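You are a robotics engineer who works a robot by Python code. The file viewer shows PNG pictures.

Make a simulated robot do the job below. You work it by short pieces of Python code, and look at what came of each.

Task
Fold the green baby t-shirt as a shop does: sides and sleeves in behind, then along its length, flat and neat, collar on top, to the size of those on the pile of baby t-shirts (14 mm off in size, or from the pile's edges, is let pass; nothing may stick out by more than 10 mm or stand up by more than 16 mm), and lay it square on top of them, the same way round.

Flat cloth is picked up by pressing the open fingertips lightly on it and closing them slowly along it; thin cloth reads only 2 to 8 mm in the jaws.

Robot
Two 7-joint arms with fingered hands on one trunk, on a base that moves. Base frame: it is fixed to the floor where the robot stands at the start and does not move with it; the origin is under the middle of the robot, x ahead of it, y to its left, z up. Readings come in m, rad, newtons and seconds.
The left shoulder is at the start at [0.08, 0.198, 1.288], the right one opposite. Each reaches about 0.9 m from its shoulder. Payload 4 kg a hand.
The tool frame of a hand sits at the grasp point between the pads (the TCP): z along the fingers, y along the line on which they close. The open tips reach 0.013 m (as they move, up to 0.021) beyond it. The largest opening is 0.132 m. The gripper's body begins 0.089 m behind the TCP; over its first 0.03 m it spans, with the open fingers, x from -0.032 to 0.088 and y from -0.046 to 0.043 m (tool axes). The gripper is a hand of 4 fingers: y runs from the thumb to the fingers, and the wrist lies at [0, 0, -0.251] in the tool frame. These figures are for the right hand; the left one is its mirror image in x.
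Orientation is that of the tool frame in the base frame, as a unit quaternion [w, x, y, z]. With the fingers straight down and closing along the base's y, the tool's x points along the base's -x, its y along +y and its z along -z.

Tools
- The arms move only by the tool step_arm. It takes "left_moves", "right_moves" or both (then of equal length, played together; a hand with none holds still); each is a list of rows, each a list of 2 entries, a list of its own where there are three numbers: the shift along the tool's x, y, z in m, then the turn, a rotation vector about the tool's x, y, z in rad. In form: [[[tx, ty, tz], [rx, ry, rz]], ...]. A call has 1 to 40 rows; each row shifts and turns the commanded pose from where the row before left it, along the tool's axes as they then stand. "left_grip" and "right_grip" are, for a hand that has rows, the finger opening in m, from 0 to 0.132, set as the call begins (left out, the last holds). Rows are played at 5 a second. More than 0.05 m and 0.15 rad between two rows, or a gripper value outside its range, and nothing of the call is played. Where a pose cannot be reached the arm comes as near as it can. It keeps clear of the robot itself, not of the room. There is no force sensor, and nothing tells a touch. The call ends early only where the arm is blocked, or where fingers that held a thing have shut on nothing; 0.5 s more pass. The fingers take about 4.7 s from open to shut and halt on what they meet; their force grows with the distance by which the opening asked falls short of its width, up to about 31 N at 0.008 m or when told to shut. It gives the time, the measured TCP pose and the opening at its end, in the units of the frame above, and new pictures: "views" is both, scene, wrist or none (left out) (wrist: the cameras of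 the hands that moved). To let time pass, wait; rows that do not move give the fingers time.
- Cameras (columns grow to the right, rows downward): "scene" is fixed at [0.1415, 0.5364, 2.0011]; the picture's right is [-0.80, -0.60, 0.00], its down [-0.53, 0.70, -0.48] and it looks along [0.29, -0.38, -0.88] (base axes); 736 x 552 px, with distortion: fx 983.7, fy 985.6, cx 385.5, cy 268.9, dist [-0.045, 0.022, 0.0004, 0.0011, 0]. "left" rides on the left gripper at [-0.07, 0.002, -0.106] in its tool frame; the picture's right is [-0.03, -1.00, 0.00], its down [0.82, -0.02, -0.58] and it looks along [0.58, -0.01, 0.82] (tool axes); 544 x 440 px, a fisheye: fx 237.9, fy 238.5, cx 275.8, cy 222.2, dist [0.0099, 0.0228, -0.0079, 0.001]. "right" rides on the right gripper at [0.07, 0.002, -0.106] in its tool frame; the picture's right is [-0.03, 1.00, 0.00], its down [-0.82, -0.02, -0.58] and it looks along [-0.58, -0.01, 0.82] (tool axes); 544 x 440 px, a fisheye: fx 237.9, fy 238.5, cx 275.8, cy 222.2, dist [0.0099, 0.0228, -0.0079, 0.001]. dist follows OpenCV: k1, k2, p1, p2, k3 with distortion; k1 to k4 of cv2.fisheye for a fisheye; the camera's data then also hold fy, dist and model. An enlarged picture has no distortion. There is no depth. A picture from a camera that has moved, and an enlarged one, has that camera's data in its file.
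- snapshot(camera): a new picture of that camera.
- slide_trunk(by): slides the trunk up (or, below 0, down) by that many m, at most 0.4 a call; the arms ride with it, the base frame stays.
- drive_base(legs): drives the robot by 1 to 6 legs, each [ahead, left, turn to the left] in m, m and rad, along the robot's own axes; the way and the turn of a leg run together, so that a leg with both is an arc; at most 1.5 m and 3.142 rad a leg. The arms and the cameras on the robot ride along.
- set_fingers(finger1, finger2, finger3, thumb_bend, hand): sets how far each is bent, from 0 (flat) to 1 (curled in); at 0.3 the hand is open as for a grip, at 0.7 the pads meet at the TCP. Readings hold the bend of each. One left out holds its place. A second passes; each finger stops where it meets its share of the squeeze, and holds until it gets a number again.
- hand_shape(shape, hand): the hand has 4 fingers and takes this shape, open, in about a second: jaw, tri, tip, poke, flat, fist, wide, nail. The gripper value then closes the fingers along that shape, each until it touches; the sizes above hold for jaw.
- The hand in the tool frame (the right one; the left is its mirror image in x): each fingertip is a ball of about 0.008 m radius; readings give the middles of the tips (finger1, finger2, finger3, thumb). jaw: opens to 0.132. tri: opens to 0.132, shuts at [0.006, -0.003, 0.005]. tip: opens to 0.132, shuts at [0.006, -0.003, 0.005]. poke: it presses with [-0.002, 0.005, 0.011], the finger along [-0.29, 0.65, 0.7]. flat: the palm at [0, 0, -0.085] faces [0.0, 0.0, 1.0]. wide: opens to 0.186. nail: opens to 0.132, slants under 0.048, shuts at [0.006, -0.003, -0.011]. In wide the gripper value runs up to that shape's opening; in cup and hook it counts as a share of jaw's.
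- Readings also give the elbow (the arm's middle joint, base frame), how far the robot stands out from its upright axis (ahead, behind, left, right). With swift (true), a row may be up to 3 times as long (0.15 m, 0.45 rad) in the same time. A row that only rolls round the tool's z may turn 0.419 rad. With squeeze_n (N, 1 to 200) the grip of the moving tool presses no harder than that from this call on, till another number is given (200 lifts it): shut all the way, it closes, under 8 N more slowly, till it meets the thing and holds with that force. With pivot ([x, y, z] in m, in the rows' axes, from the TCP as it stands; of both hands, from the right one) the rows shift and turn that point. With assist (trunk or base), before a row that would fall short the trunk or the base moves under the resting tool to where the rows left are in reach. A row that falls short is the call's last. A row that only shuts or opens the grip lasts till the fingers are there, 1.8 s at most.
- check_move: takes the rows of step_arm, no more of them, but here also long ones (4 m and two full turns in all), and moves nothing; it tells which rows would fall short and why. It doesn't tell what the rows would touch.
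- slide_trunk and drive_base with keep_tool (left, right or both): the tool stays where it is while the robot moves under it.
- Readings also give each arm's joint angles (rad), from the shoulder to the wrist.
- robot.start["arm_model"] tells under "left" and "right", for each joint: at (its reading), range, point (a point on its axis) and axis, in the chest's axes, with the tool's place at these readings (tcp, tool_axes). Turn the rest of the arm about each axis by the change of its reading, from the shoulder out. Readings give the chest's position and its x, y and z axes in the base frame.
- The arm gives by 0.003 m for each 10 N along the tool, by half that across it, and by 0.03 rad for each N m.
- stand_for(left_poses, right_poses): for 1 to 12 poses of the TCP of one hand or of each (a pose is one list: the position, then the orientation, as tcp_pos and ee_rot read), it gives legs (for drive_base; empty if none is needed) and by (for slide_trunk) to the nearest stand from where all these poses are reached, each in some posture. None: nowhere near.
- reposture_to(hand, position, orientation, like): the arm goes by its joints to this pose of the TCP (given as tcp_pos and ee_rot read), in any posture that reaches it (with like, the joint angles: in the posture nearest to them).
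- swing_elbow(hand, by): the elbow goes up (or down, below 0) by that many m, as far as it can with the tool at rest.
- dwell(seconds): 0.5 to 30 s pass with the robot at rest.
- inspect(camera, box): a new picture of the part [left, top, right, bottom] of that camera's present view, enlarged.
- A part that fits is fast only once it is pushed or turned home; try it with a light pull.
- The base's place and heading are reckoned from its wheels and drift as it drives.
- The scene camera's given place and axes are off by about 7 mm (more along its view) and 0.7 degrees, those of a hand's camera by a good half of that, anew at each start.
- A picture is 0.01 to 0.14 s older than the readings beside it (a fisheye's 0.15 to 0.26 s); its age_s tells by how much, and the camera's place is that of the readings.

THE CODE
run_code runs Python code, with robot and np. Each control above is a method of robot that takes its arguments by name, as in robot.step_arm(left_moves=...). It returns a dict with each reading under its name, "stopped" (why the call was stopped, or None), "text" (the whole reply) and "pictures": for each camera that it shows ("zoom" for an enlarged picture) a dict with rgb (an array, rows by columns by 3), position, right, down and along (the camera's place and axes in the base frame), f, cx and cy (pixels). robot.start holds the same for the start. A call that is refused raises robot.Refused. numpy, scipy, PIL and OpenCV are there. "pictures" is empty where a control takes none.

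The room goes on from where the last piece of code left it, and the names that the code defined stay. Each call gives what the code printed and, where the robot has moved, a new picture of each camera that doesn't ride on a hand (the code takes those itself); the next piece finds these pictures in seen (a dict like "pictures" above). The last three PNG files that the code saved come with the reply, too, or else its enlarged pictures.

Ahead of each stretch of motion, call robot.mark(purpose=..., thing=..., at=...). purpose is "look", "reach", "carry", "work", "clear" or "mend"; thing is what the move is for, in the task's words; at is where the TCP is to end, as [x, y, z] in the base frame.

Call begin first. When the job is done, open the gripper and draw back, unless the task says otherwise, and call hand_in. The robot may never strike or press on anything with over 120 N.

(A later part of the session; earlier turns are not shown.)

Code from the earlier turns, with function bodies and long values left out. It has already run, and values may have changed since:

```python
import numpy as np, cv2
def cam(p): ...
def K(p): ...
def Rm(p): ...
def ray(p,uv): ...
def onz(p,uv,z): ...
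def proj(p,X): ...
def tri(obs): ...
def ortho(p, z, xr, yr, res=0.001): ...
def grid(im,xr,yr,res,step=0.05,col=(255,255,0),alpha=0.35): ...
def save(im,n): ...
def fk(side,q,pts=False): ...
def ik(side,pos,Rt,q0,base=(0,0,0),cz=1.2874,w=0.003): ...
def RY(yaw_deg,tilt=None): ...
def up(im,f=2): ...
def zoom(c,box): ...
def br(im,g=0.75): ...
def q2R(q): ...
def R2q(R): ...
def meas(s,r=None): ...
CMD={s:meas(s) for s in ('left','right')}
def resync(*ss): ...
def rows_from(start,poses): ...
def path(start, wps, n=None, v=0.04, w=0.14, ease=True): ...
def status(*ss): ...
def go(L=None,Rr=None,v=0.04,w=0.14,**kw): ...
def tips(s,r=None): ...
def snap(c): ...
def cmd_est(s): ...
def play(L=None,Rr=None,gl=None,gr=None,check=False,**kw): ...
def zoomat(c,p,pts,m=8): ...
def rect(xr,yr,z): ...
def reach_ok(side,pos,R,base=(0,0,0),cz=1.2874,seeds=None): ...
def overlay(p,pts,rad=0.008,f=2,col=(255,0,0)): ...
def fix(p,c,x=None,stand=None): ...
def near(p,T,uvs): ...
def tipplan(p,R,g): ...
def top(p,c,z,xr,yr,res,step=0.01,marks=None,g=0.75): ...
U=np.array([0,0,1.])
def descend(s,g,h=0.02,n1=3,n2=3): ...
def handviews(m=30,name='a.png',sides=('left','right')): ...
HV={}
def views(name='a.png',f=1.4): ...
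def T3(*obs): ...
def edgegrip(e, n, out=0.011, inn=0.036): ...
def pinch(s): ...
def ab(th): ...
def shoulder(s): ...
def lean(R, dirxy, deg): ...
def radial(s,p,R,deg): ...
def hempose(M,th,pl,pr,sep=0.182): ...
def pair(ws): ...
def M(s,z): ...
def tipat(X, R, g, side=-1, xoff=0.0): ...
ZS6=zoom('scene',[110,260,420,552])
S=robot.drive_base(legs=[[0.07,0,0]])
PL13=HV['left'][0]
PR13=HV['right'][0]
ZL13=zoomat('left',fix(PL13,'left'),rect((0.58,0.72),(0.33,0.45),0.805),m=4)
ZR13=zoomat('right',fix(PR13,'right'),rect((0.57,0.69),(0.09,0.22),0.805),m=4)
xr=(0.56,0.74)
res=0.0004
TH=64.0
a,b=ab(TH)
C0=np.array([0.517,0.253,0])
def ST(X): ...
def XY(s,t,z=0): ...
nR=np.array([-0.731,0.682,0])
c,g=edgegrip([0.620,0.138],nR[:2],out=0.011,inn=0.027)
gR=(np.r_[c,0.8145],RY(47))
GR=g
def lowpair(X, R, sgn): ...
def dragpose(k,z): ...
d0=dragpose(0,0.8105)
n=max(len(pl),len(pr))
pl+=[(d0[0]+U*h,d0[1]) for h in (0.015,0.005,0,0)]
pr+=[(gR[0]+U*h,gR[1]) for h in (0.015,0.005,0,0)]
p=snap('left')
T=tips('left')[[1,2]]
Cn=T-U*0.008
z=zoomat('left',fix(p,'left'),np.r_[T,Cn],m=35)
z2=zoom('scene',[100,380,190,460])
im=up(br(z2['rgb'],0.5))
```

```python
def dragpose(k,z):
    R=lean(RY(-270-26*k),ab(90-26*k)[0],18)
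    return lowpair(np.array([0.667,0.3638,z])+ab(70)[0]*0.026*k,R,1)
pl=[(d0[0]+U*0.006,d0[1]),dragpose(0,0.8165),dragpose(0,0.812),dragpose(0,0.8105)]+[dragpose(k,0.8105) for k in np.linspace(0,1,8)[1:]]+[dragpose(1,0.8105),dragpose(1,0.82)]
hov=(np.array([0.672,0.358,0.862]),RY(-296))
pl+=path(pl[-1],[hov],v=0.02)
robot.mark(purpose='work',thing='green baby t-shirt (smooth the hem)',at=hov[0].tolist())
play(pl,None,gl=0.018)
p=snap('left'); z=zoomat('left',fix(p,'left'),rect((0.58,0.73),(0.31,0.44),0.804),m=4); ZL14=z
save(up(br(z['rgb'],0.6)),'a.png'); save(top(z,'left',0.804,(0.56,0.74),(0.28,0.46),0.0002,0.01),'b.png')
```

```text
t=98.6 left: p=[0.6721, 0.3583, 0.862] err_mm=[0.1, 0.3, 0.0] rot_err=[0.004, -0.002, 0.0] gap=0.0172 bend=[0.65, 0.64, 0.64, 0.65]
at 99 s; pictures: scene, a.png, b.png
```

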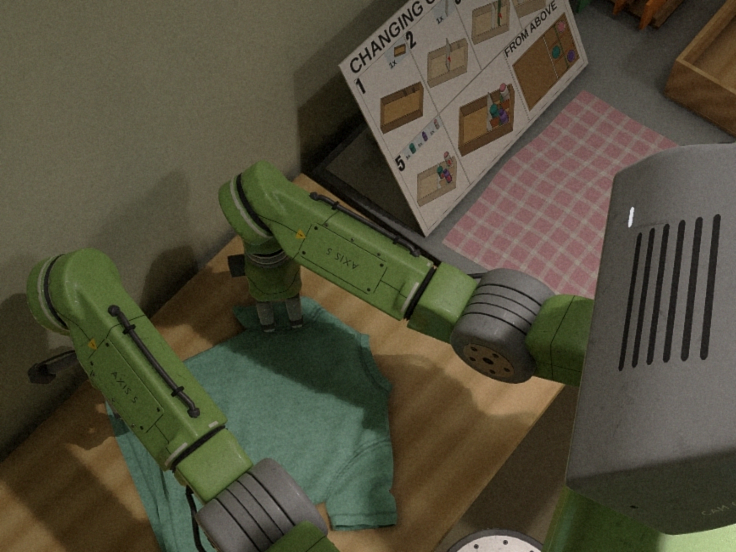

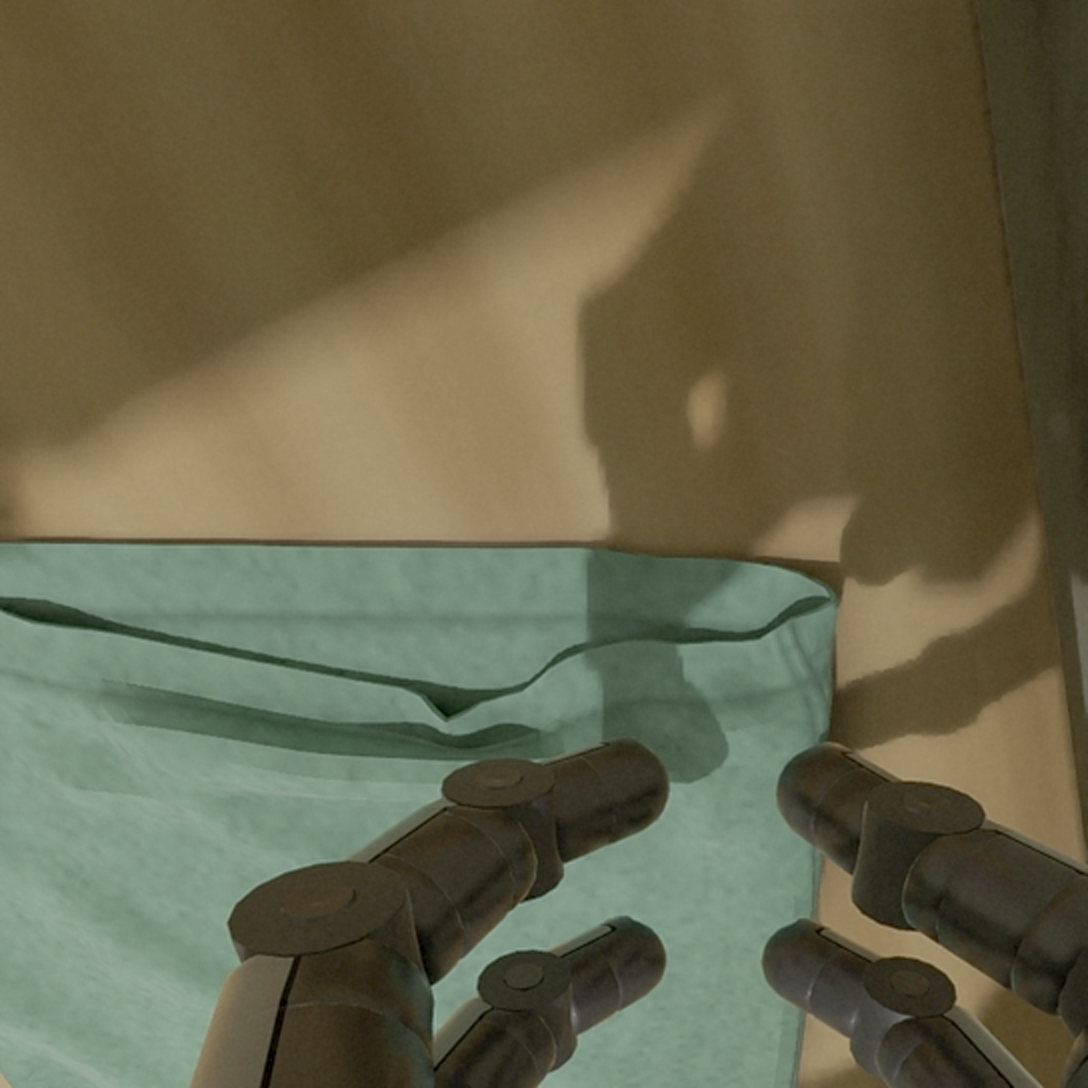

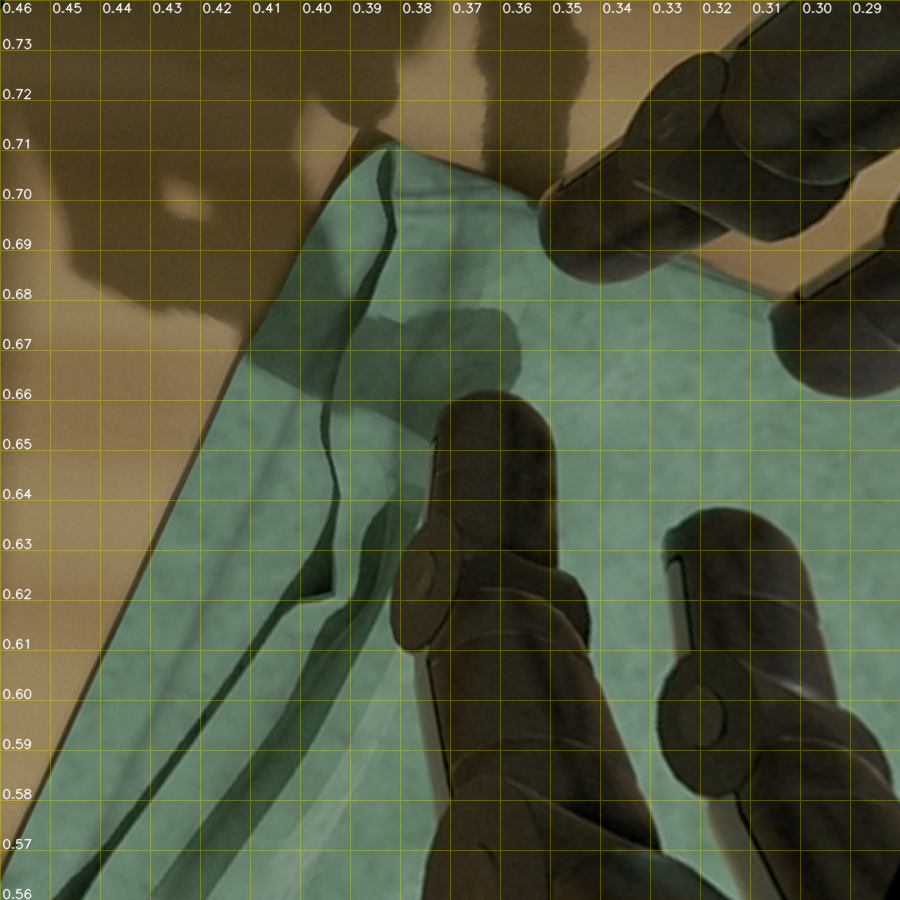

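```python
resync('left')
def dp(k,z): 
    R=lean(RY(-306),ab(54)[0],18); return lowpair(np.array([0.598,0.409,z])+ab(62)[0]*0.021*k,R,1)
pl=path(CMD['left'],[dp(0,0.828)],v=0.03)+[dp(0,0.817),dp(0,0.812),dp(0,0.811)]+[dp(k,0.811) for k in np.linspace(0,1,6)[1:]]+[dp(1,0.811),dp(1,0.822)]
hov=(np.array([0.678,0.365,0.865]),RY(-296))
pl+=path(pl[-1],[hov],v=0.03)
robot.mark(purpose='work',thing='green baby t-shirt (smooth the hem)',at=hov[0].tolist())
play(pl,None)
p=snap('left'); z=zoomat('left',fix(p,'left'),rect((0.48,0.73),(0.33,0.50),0.804),m=4); ZL15=z
ZS10=zoom('scene',[110,260,420,552])
xr=(0.28,0.76);yr=(0.02,0.56);res=0.0005
save(top(ZS10,'scene',0.804,xr,yr,res,0.02,g=0.6),'a.png')
save(top(z,'left',0.804,(0.46,0.74),(0.28,0.52),0.00025,0.01),'b.png')
```

```text
t=102.7 left: p=[0.6772, 0.3647, 0.8651] err_mm=[-0.8, -0.3, 0.1] rot_err=[0.002, 0.001, -0.004] gap=0.0178 bend=[0.65, 0.65, 0.64, 0.65]
at 103 s; pictures: scene, a.png, b.png
```

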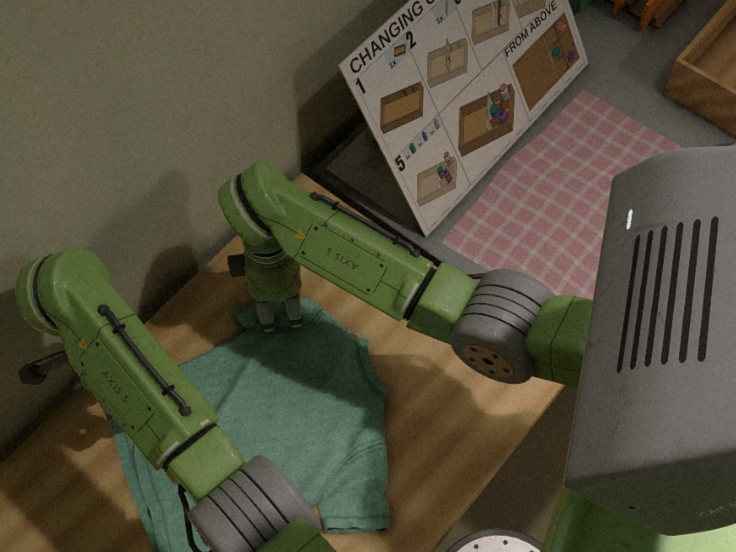

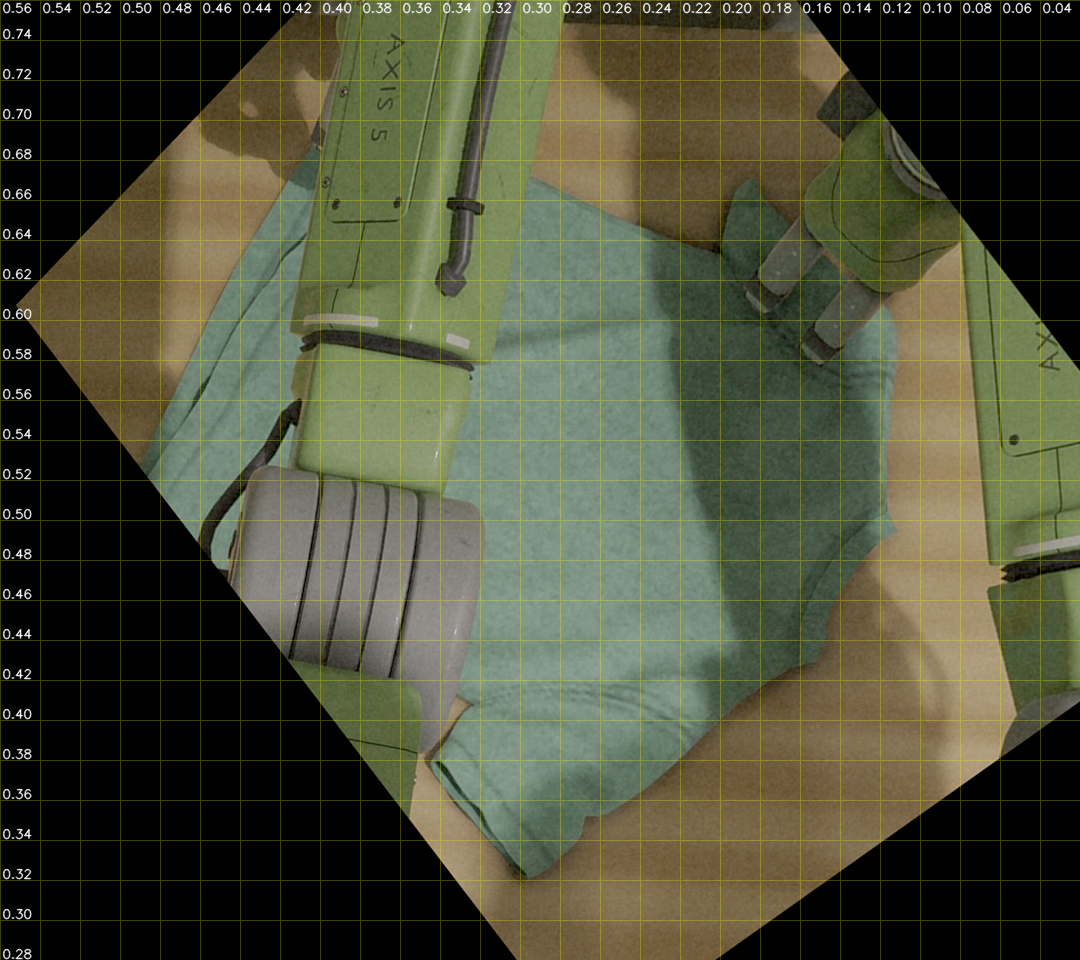

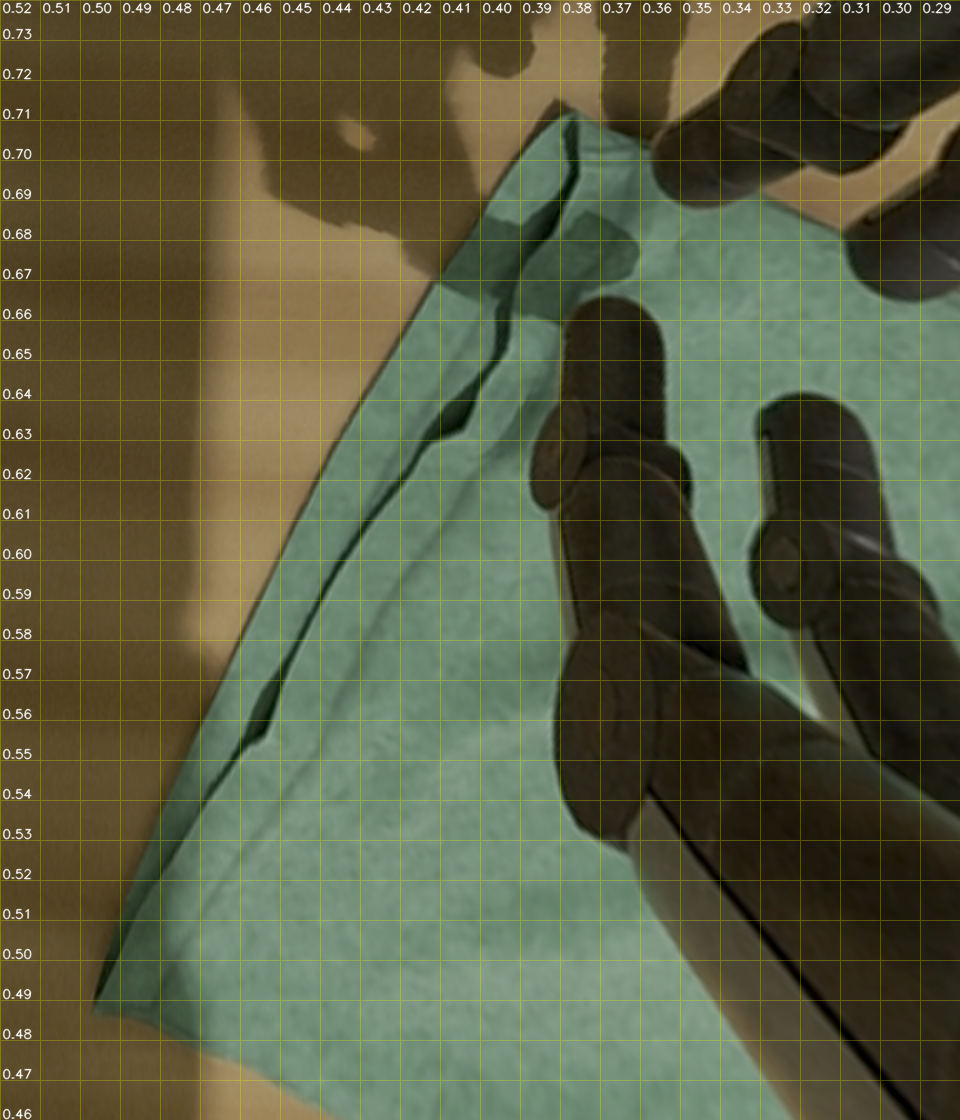

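```python
resync('left')
TH=65.7; a,b=ab(TH); C0=np.array([0.5205,0.2615,0])
gL=(np.array([0.6924,0.3555,0.8135]),RY(TH-360))
robot.mark(purpose='reach',thing='green baby t-shirt (far side edge at the hem)',at=gL[0].tolist())
play(descend('left',gL),None,gl=0.022)
handviews(m=50,name='a.png',sides=('left',))
pl=[(gL[0]+b*0.008*k+U*h,gL[1]) for k,h in ((0.2,0),(0.5,0),(0.8,0.0003),(1,0.001),(1,0.0015),(1,0.0015))]
pr=[(gR[0]+nR*0.008*k+U*h,gR[1]) for k,h in ((0.2,0),(0.5,0),(0.8,0.0003),(1,0.001),(1,0.0015),(1,0.0015))]
play(pl,pr,gl=0,gr=0)
print(pinch('left'),pinch('right'))
handviews(m=60,name='b.png')
```

```text
t=104.1 left: p=[0.6936, 0.3554, 0.816] err_mm=[1.2, -0.1, 2.5] rot_err=[-0.003, -0.002, 0.005] gap=0.0223 bend=[0.64, 0.63, 0.63, 0.63]
t=105.8 left: p=[0.6877, 0.3584, 0.8177] err_mm=[2.6, -0.4, 2.7] rot_err=[-0.007, -0.004, 0.004] gap=0.0 bend=[0.7, 0.69, 0.7, 0.7]
t=105.8 right: p=[0.6079, 0.149, 0.818] err_mm=[-0.4, 0.1, 2.0] rot_err=[-0.0, -0.004, -0.001] gap=0.0 bend=[0.7, 0.7, 0.69, 0.7]
[0.014 0.014] [0.015 0.016]
at 107 s; pictures: scene, a.png, b.png
```

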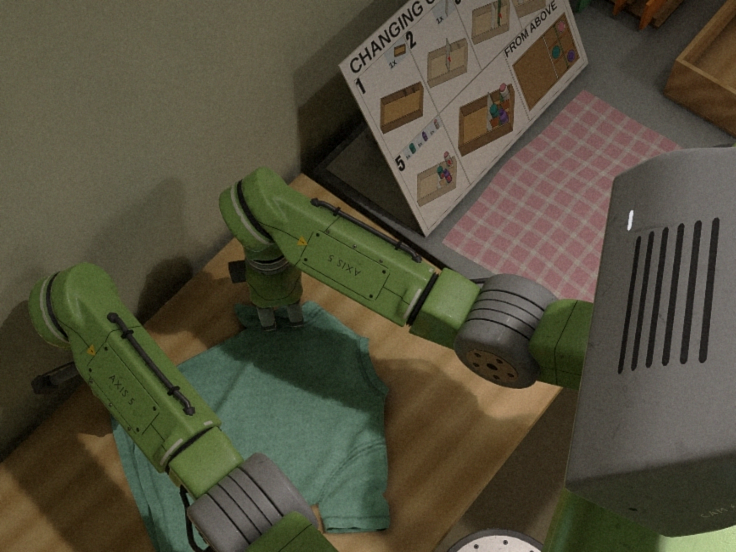

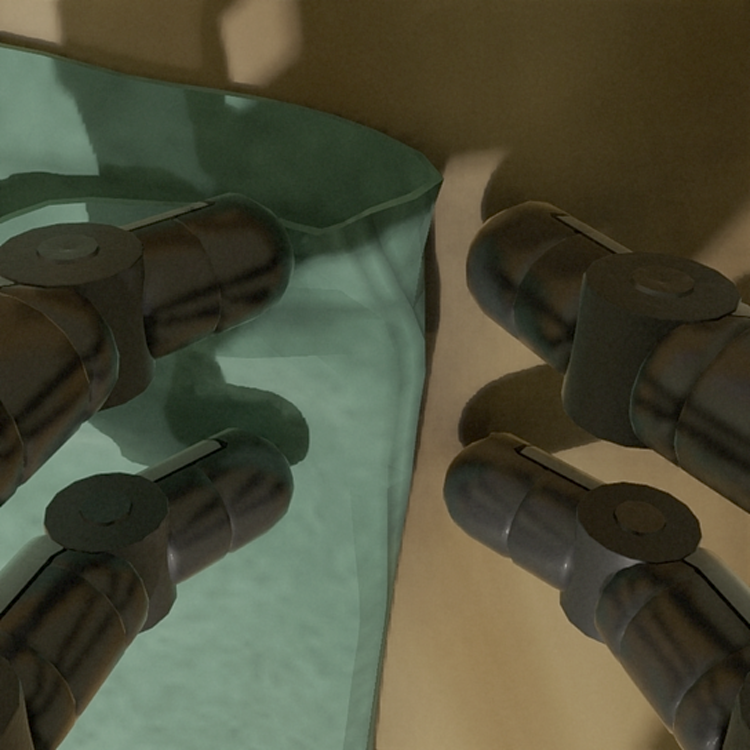

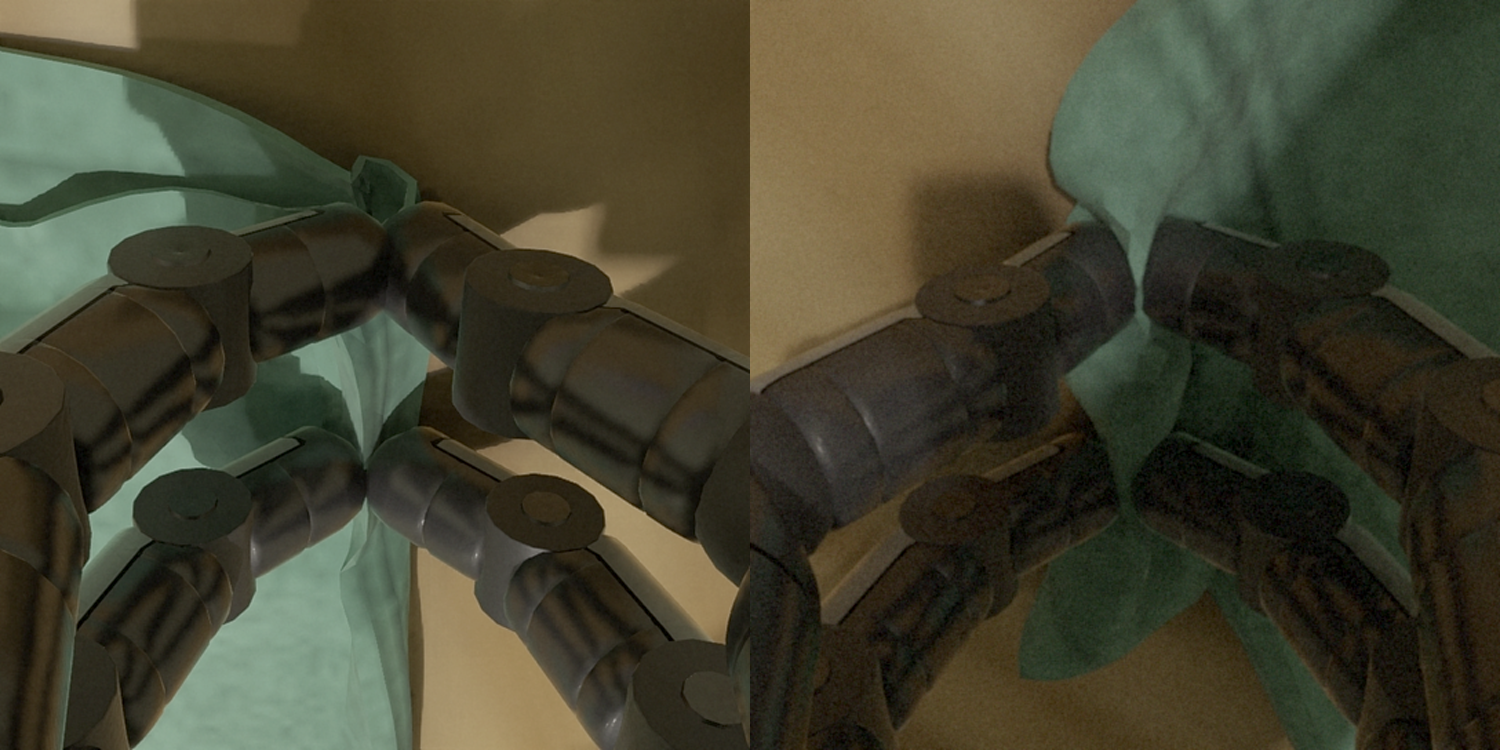

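```python
resync()
def pin(X,R): return (np.array(X,float)-R@np.array([0,0,0.0055]),R)
def pinpt(s): p,R=meas(s); return p+R@np.array([0,0,0.0055])
def arc(s0,t0,t1,tm,r,yaw0,yaw1,sgn,roll,z0,z1,ds,n):
    # sgn: side of the flap (-1 far, +1 near)
    out=[]
    for k in np.linspace(0,1,n+1)[1:]:
        ph=np.pi*k; c=np.cos(ph)
        t=tm+(t0-tm)*c if c>0 else tm+(tm-t1)*c
        zb=z0+(z1-z0)*k
        z=zb+(0.804+r-(z0+z1)/2)*np.sin(ph)
        R=lean(RY(yaw0+(yaw1-yaw0)*k),sgn*b,roll*k)
        out.append(pin(XY(s0+ds,t,z),R))
    return out
sl,tl=ST(pinpt('left')); sr,tr=ST(pinpt('right')); print(sl,tl,sr,tr)
pre=lambda s,k:(CMD[s][0]+a*0.010*k+U*0.003*min(1,2*k),CMD[s][1])
pl=[pre('left',k) for k in (0.3,0.7,1)]+arc(sl,tl,-0.046,-0.0755,0.034,TH-360,TH-360,-1,25,0.8155,0.819,0.010,12)
pr=[pre('right',k) for k in (0.3,0.7,1)]+arc(sr,tr,-0.030,-0.0755,0.049,47,84.4,-1,25,0.8155,0.821,0.010,12)
robot.mark(purpose='work',thing='green baby t-shirt (fold the far side and sleeve in)',at=pl[-1][0].tolist())
play(pl,pr)
print(pinch('left'),pinch('right'))
def stview(p,c,z,sr_=(-0.19,0.24),tr_=(-0.22,0.24),res=0.0005,step=0.02,g=0.6,lines=(-0.073,0.073),marks=None):
    # picture in the shirt's frame: columns = s (collar right, hem left), rows = t (far up)
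    ss=np.arange(sr_[1],sr_[0],-res); ts=np.arange(tr_[0],tr_[1],res)
    Tt,Ss=np.meshgrid(ts,ss,indexing='ij')
    P=C0+Ss.reshape(-1,1)*a+Tt.reshape(-1,1)*b+U*z; q=fix(p,c); uv=proj(q,P).astype(np.float32)
    if q.get('model')!='fisheye': uv[((P-q['position'])@q['along'])<0.02]=-10
    im=br(cv2.remap(p['rgb'],uv[:,0].reshape(Ss.shape),uv[:,1].reshape(Ss.shape),cv2.INTER_CUBIC),g); o=im.copy()
    S_=np.arange(np.ceil(sr_[0]/step)*step,sr_[1],step); T_=np.arange(np.ceil(tr_[0]/step)*step,tr_[1],step)
    for s in S_: c_=int(round((sr_[1]-s)/res)); cv2.line(o,(c_,0),(c_,im.shape[0]),(255,255,0),1)
    for t in T_: r_=int(round((t-tr_[0])/res)); cv2.line(o,(0,r_),(im.shape[1],r_),(255,255,0),1)
    im=cv2.addWeighted(o,0.2,im,0.8,0)
    for t in lines: r_=int(round((t-tr_[0])/res)); cv2.line(im,(0,r_),(im.shape[1],r_),(255,0,0),1)
    for s in S_: cv2.putText(im,f'{s*1000:.0f}',(int(round((sr_[1]-s)/res))+2,12),0,0.4,(255,255,255),1,cv2.LINE_AA)
    for t in T_: cv2.putText(im,f'{t*1000:.0f}',(2,int(round((t-tr_[0])/res))-2),0,0.4,(255,255,255),1,cv2.LINE_AA)
    if marks is not None:
        for s,t in ST(np.array(marks).reshape(-1,3)): cv2.circle(im,(int((sr_[1]-s)/res),int((t-tr_[0])/res)),int(0.008/res),(255,0,255),1,cv2.LINE_AA)
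    return im
ZS11=zoom('scene',[110,260,420,552]); save(stview(ZS11,'scene',0.806),'a.png')
views('b.png')
```

```text
0.15709637988668212 -0.11254789801796543 -0.06655761701116872 -0.12597495232417538
t=110.4 left: p=[0.6273, 0.3968, 0.8215] err_mm=[-1.8, 1.0, -2.5] rot_err=[0.005, 0.005, 0.003] gap=0.0 bend=[0.72, 0.7, 0.7, 0.7]
t=110.4 right: p=[0.5213, 0.1985, 0.8242] err_mm=[-1.1, -0.1, -1.8] rot_err=[-0.002, 0.004, -0.0] gap=0.0 bend=[0.67, 0.7, 0.7, 0.71]
[0.008 0.015] [0.013 0.014]
at 112 s; pictures: scene, a.png, b.png
```

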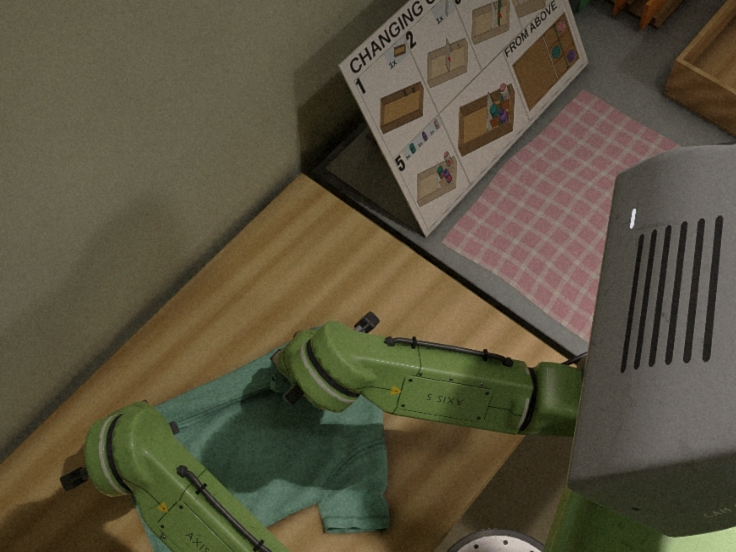

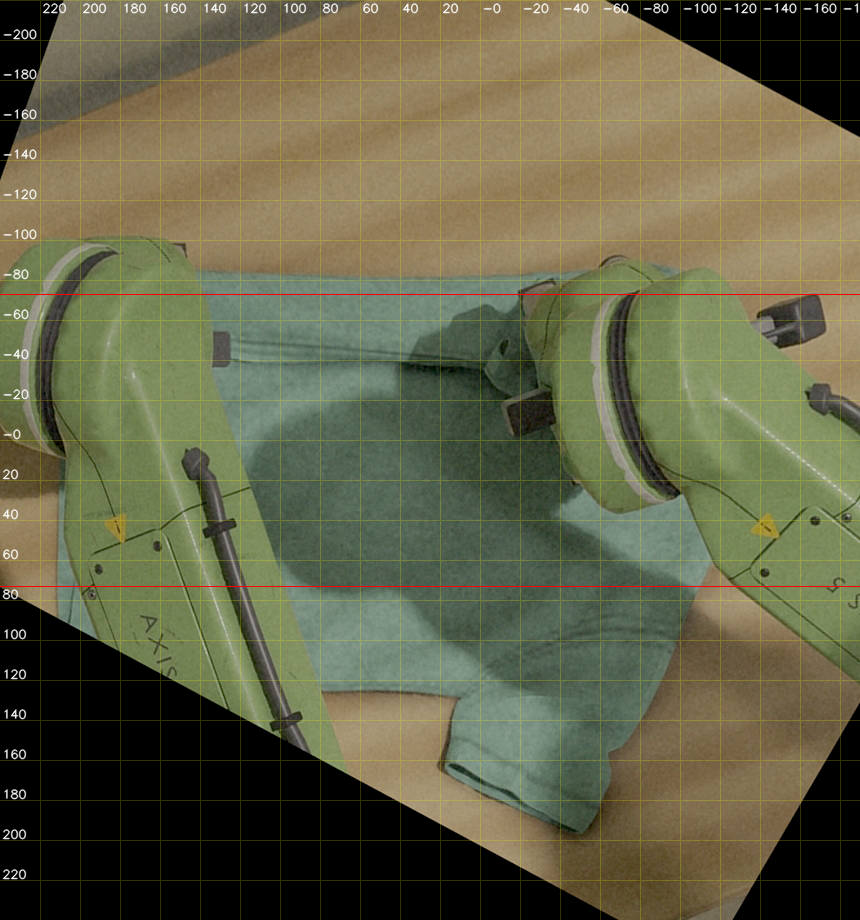

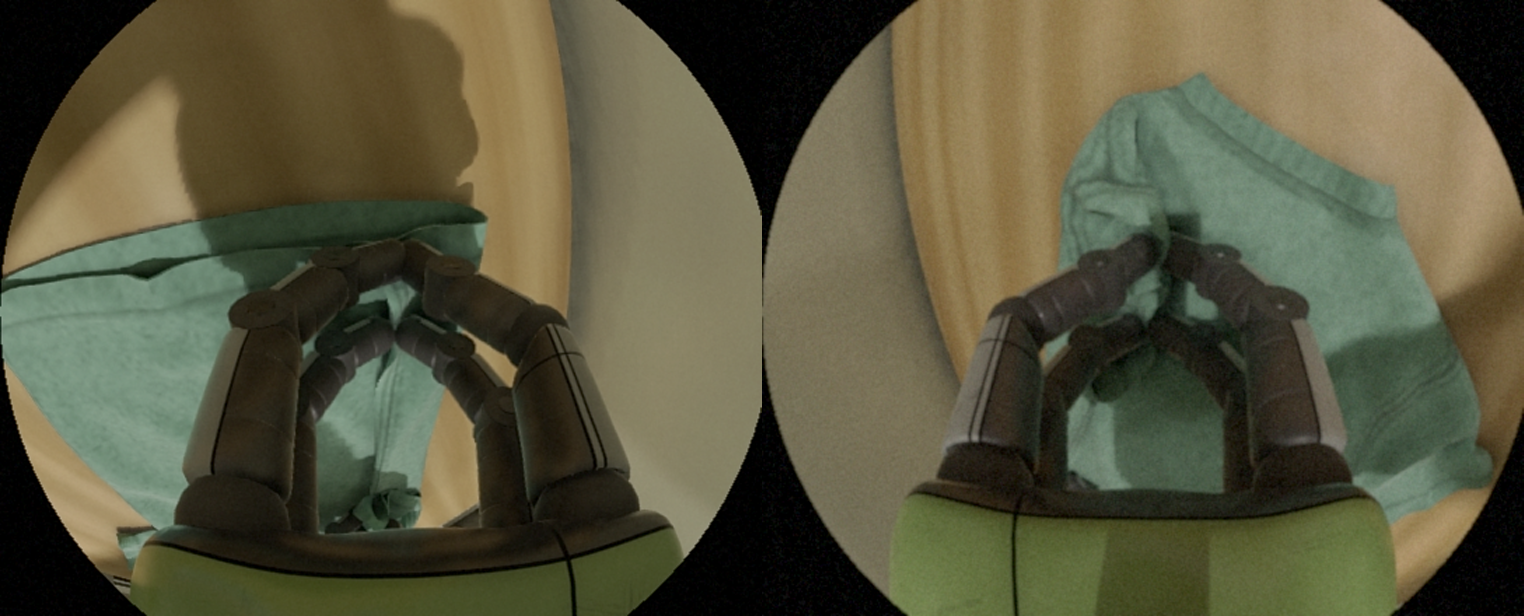

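```python
PL16=HV['left'][0]; PR16=HV['right'][0]
def strect(s0,s1,t0,t1,z=0.806): return [XY(s,t,z) for s in (s0,(s0+s1)/2,s1) for t in (t0,(t0+t1)/2,t1)]
zl=zoomat('left',fix(PL16,'left'),strect(0.11,0.22,-0.11,0.0),m=4); zr=zoomat('right',fix(PR16,'right'),strect(-0.16,-0.04,-0.11,0.02),m=4)
save(np.hstack([stview(zl,'left',0.806,(0.09,0.23),(-0.12,0.04),0.0002,0.01),stview(zr,'right',0.806,(-0.17,-0.03),(-0.12,0.04),0.0002,0.01)]),'a.png')
save(up(br(zl['rgb'],0.6)),'b.png'); save(up(br(zr['rgb'],0.6)),'c.png')
```

```text
at 116 s; pictures: a.png, b.png, c.png
```

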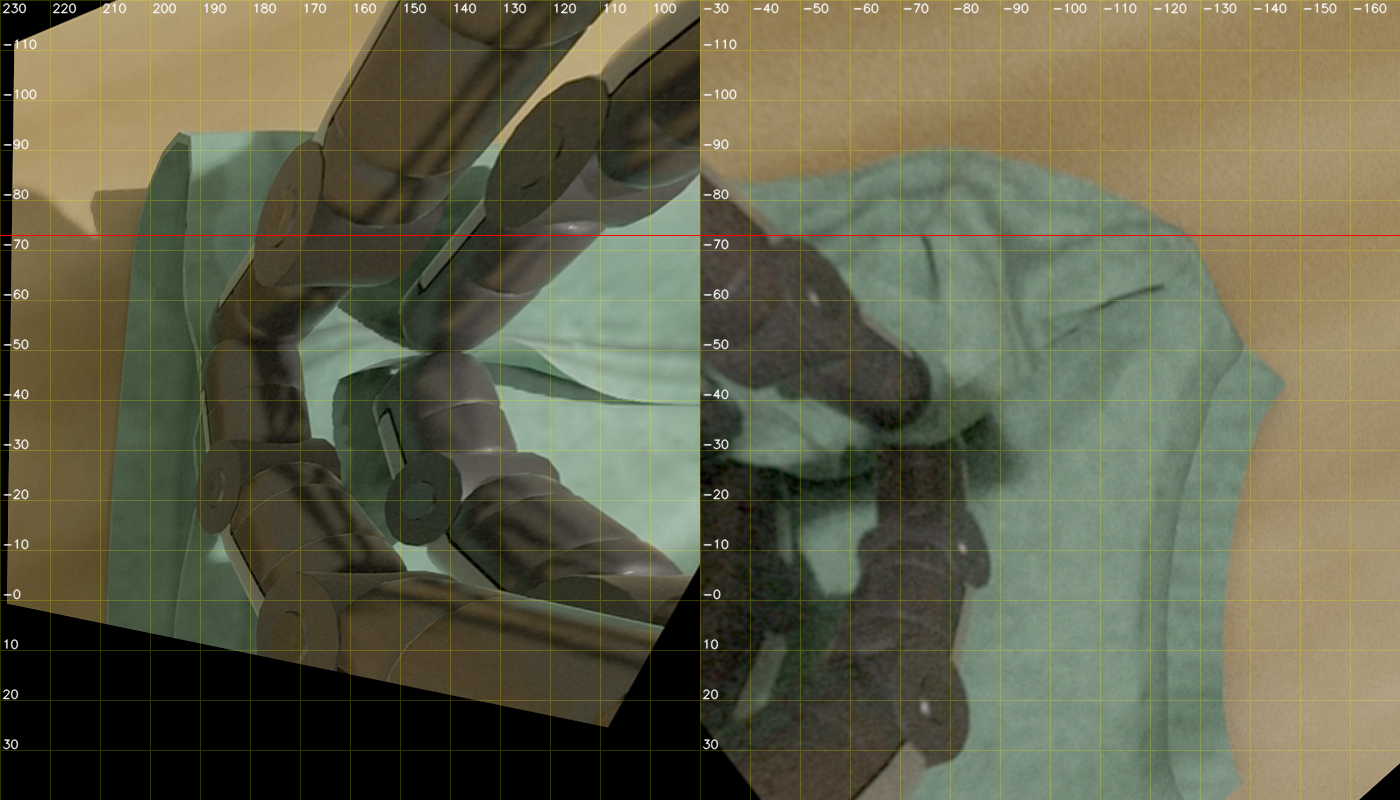

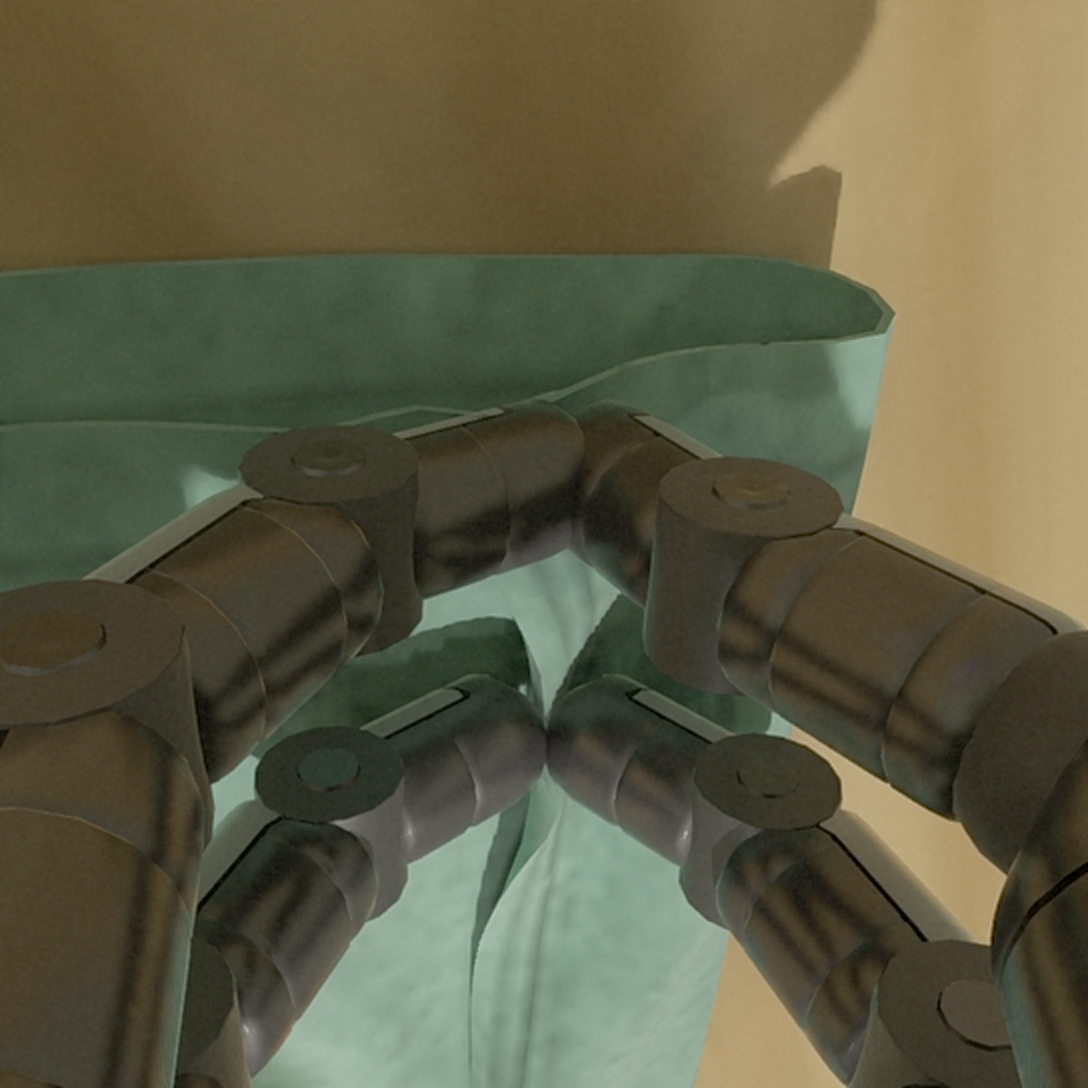

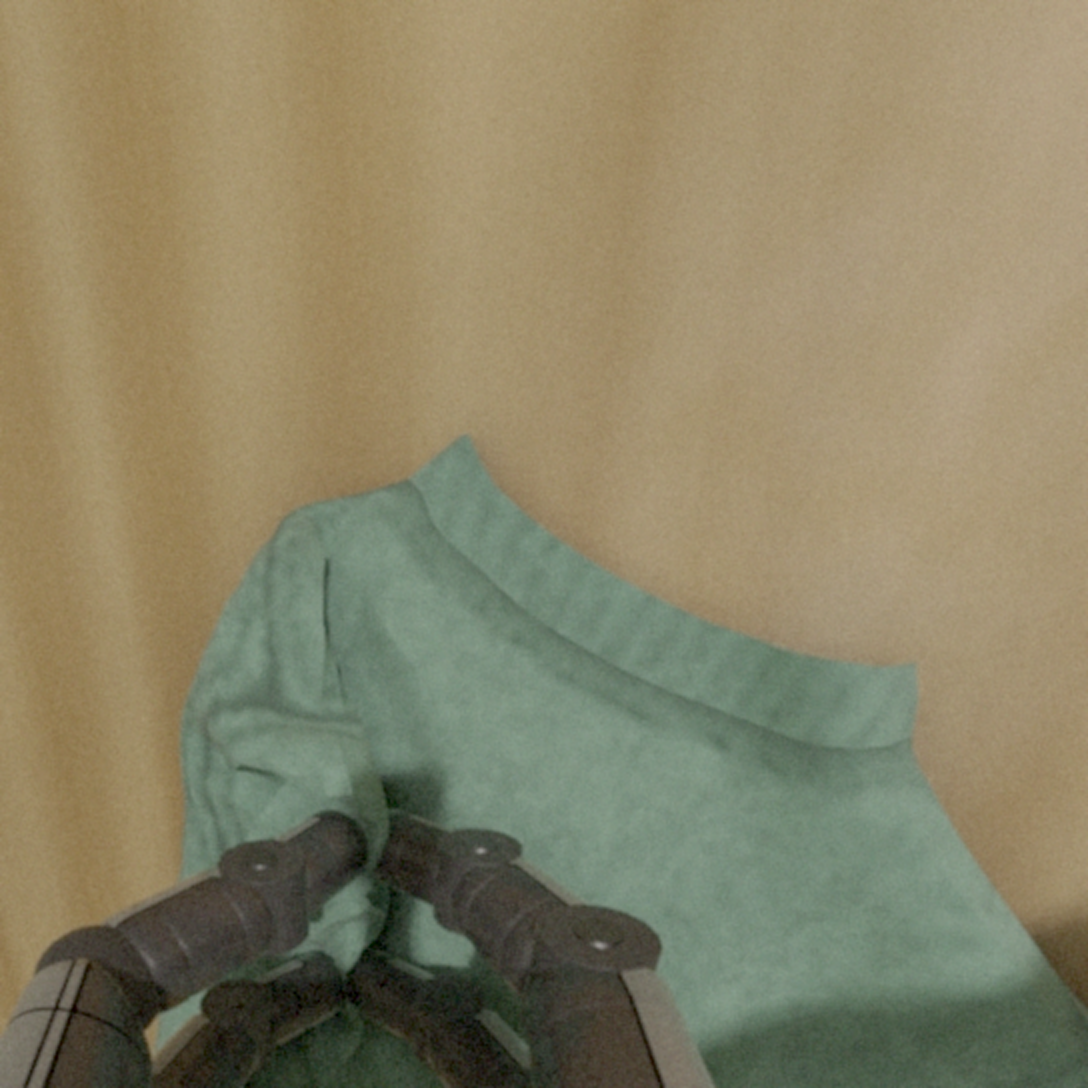

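```python
resync()
def shift(s,d,n,lift=0.0,R=None):
    p,R0_=CMD[s]; ks=np.linspace(0,1,n+1)[1:]
    return [(p+np.array(d)*k+U*lift*np.sin(np.pi*k),R0_) for k in ks]
robot.mark(purpose='work',thing='green baby t-shirt (fold the far side and sleeve in)',at=(CMD['left'][0]+b*0.023).tolist())
play(shift('left',b*0.023+a*0.002+U*0.001,6,0.002),shift('right',b*0.021-a*0.004+U*0.001,6,0.002))
print(pinch('left'),pinch('right'))
def both_ends(name='a.png',tl=(-0.12,0.04),sl=(0.09,0.23),sr=(-0.17,-0.03),z=0.808):
    pl_=snap('left'); pr_=snap('right')
    zl=zoomat('left',fix(pl_,'left'),strect(*sl,*tl),m=2); zr=zoomat('right',fix(pr_,'right'),strect(*sr,*tl),m=2)
    save(np.hstack([stview(zl,'left',z,sl,tl,0.0002,0.01),stview(zr,'right',z,sr,tl,0.0002,0.01)]),name); return zl,zr
zl,zr=both_ends()
ZS11=zoom('scene',[110,290,420,552]); save(stview(ZS11,'scene',0.807,tr_=(-0.14,0.22),res=0.0004),'b.png')
save(np.hstack([br(zl['rgb'],0.6),br(zr['rgb'],0.6)]),'c.png')
```

```text
t=119.0 left: p=[0.6072, 0.4077, 0.8223] err_mm=[0.0, -0.4, -0.2] rot_err=[0.0, 0.0, 0.0] gap=0.0 bend=[0.72, 0.69, 0.7, 0.7]
t=119.0 right: p=[0.5014, 0.2036, 0.8251] err_mm=[0.9, 0.1, -0.1] rot_err=[0.0, 0.0, -0.001] gap=0.0 bend=[0.67, 0.7, 0.7, 0.71]
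[0.008 0.015] [0.013 0.014]
at 122 s; pictures: scene, a.png, b.png, c.png
```

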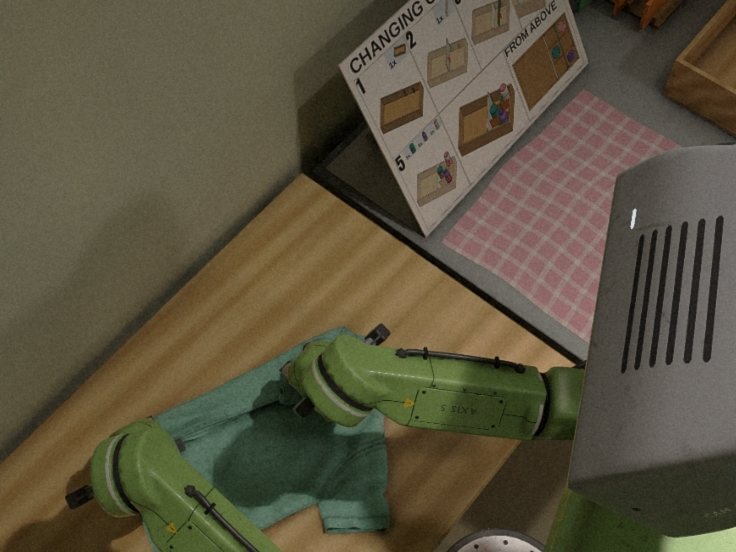

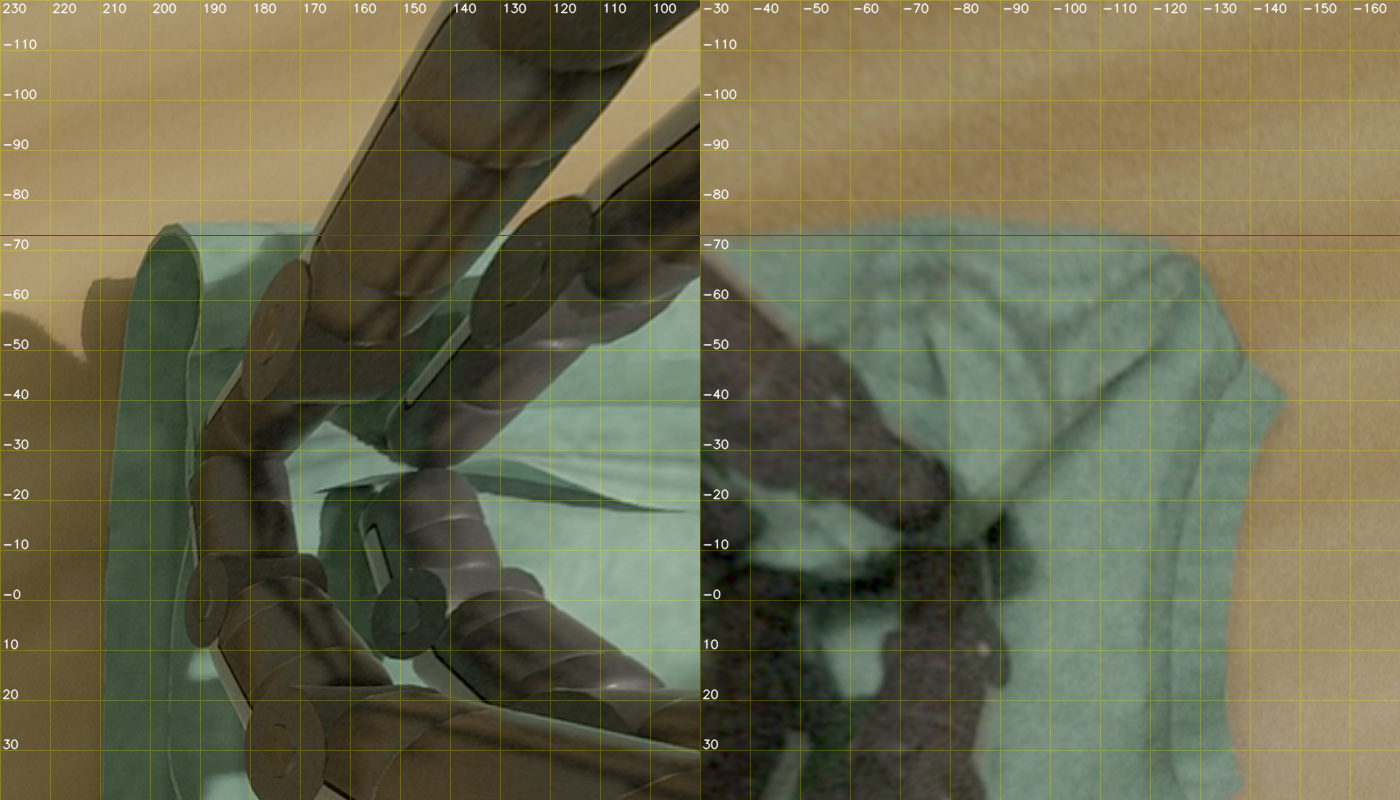

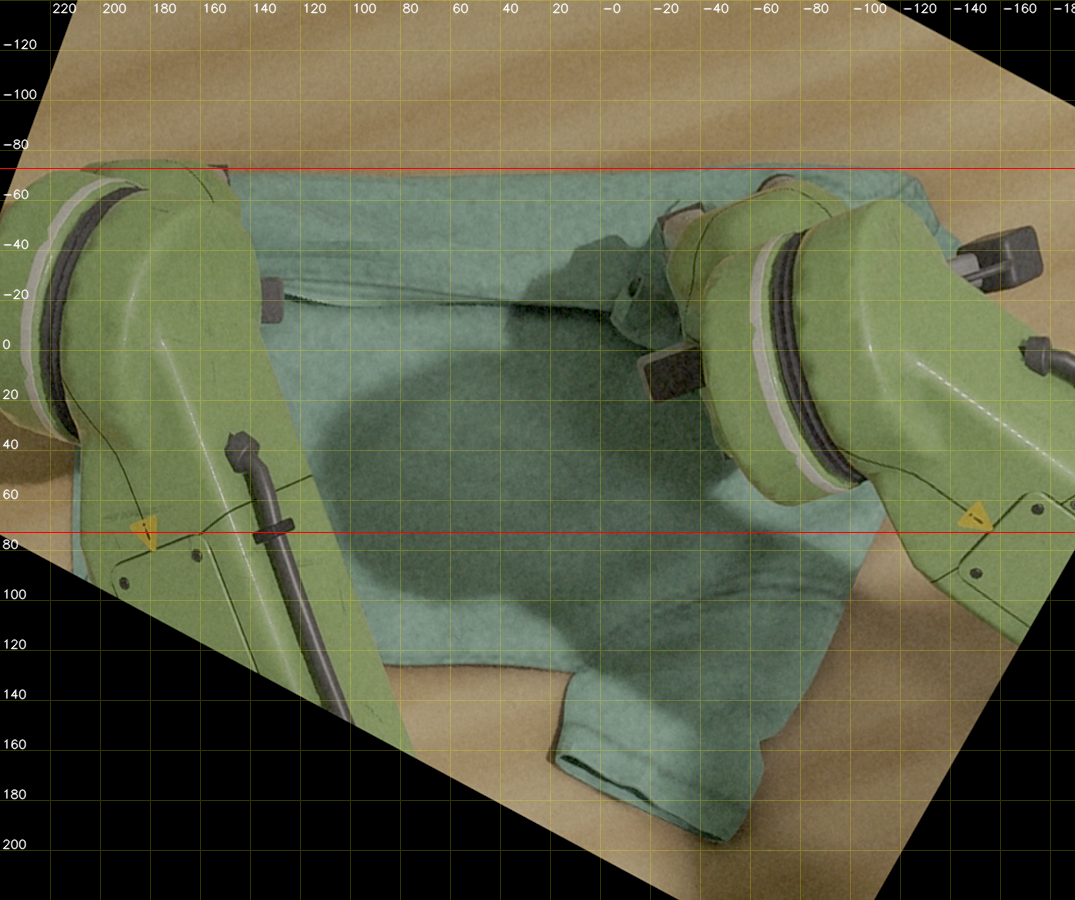

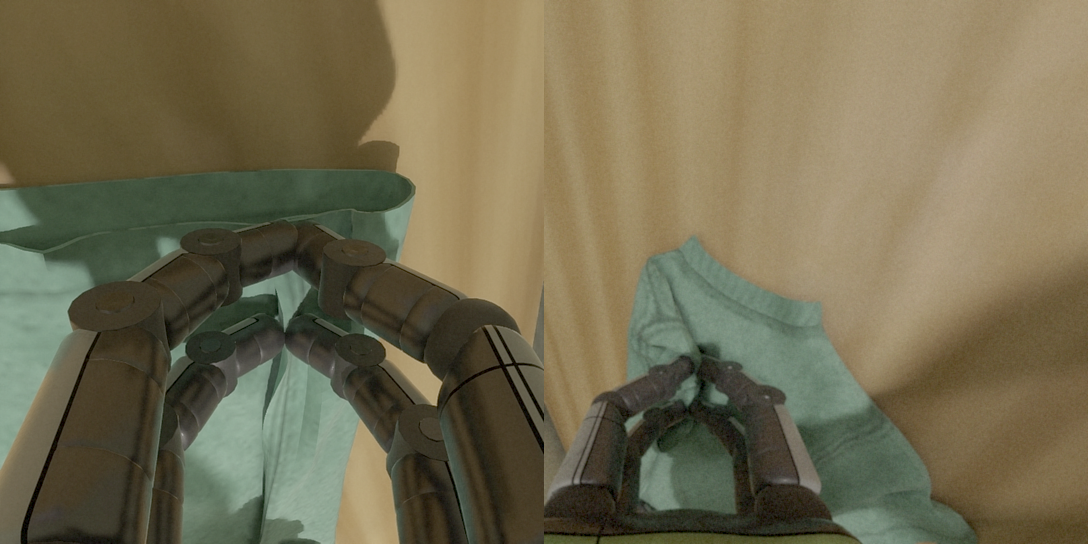

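```python
resync()
robot.mark(purpose='clear',thing='green baby t-shirt (let go of the far side)',at=(CMD['right'][0]+U*0.01).tolist())
play(shift('left',U*0.007+b*0.003,5),shift('right',U*0.009+b*0.003,5),gl=0.022,gr=0.028)
hovL=(XY(0.18,0.115,0.875),RY(TH-360)); hovR=(XY(-0.05,-0.03,0.885),RY(TH))
robot.mark(purpose='reach',thing='green baby t-shirt (near side edge at the hem)',at=hovL[0].tolist())
go(L=[(CMD['left'][0]+U*0.025+b*0.008,CMD['left'][1]),hovL],Rr=[(CMD['right'][0]+U*0.025+b*0.005,CMD['right'][1]),hovR],v=0.03)
PL17=snap('left'); PR17=snap('right')
zr=zoomat('right',fix(PR17,'right'),strect(-0.15,0.03,-0.09,0.04),m=2); save(up(br(zr['rgb'],0.55)),'a.png')
ZS12=zoom('scene',[110,290,420,552]); save(stview(ZS12,'scene',0.807,tr_=(-0.14,0.22),res=0.0004),'b.png')
zl=zoomat('left',fix(PL17,'left'),strect(-0.12,0.22,-0.09,0.14),m=2); save(up(br(zl['rgb'],0.6)),'c.png')
```

```text
t=123.7 left: p=[0.6042, 0.4088, 0.829] err_mm=[-0.3, -0.1, -0.3] rot_err=[0.0, 0.0, 0.0] gap=0.0218 bend=[0.63, 0.63, 0.63, 0.64]
t=123.7 right: p=[0.4988, 0.2048, 0.8346] err_mm=[0.1, -0.0, 0.5] rot_err=[0.0, 0.0, 0.0] gap=0.0275 bend=[0.61, 0.61, 0.61, 0.62]
t=125.5 left: p=[0.4903, 0.4731, 0.8743] err_mm=[0.5, 0.2, -0.7] rot_err=[-0.009, -0.001, -0.001] gap=0.0218 bend=[0.63, 0.63, 0.64, 0.64]
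t=125.5 right: p=[0.5273, 0.2038, 0.8854] err_mm=[0.0, 0.2, 0.4] rot_err=[0.002, 0.001, 0.001] gap=0.0275 bend=[0.61, 0.61, 0.61, 0.62]
at 125 s; pictures: scene, a.png, b.png, c.png
```

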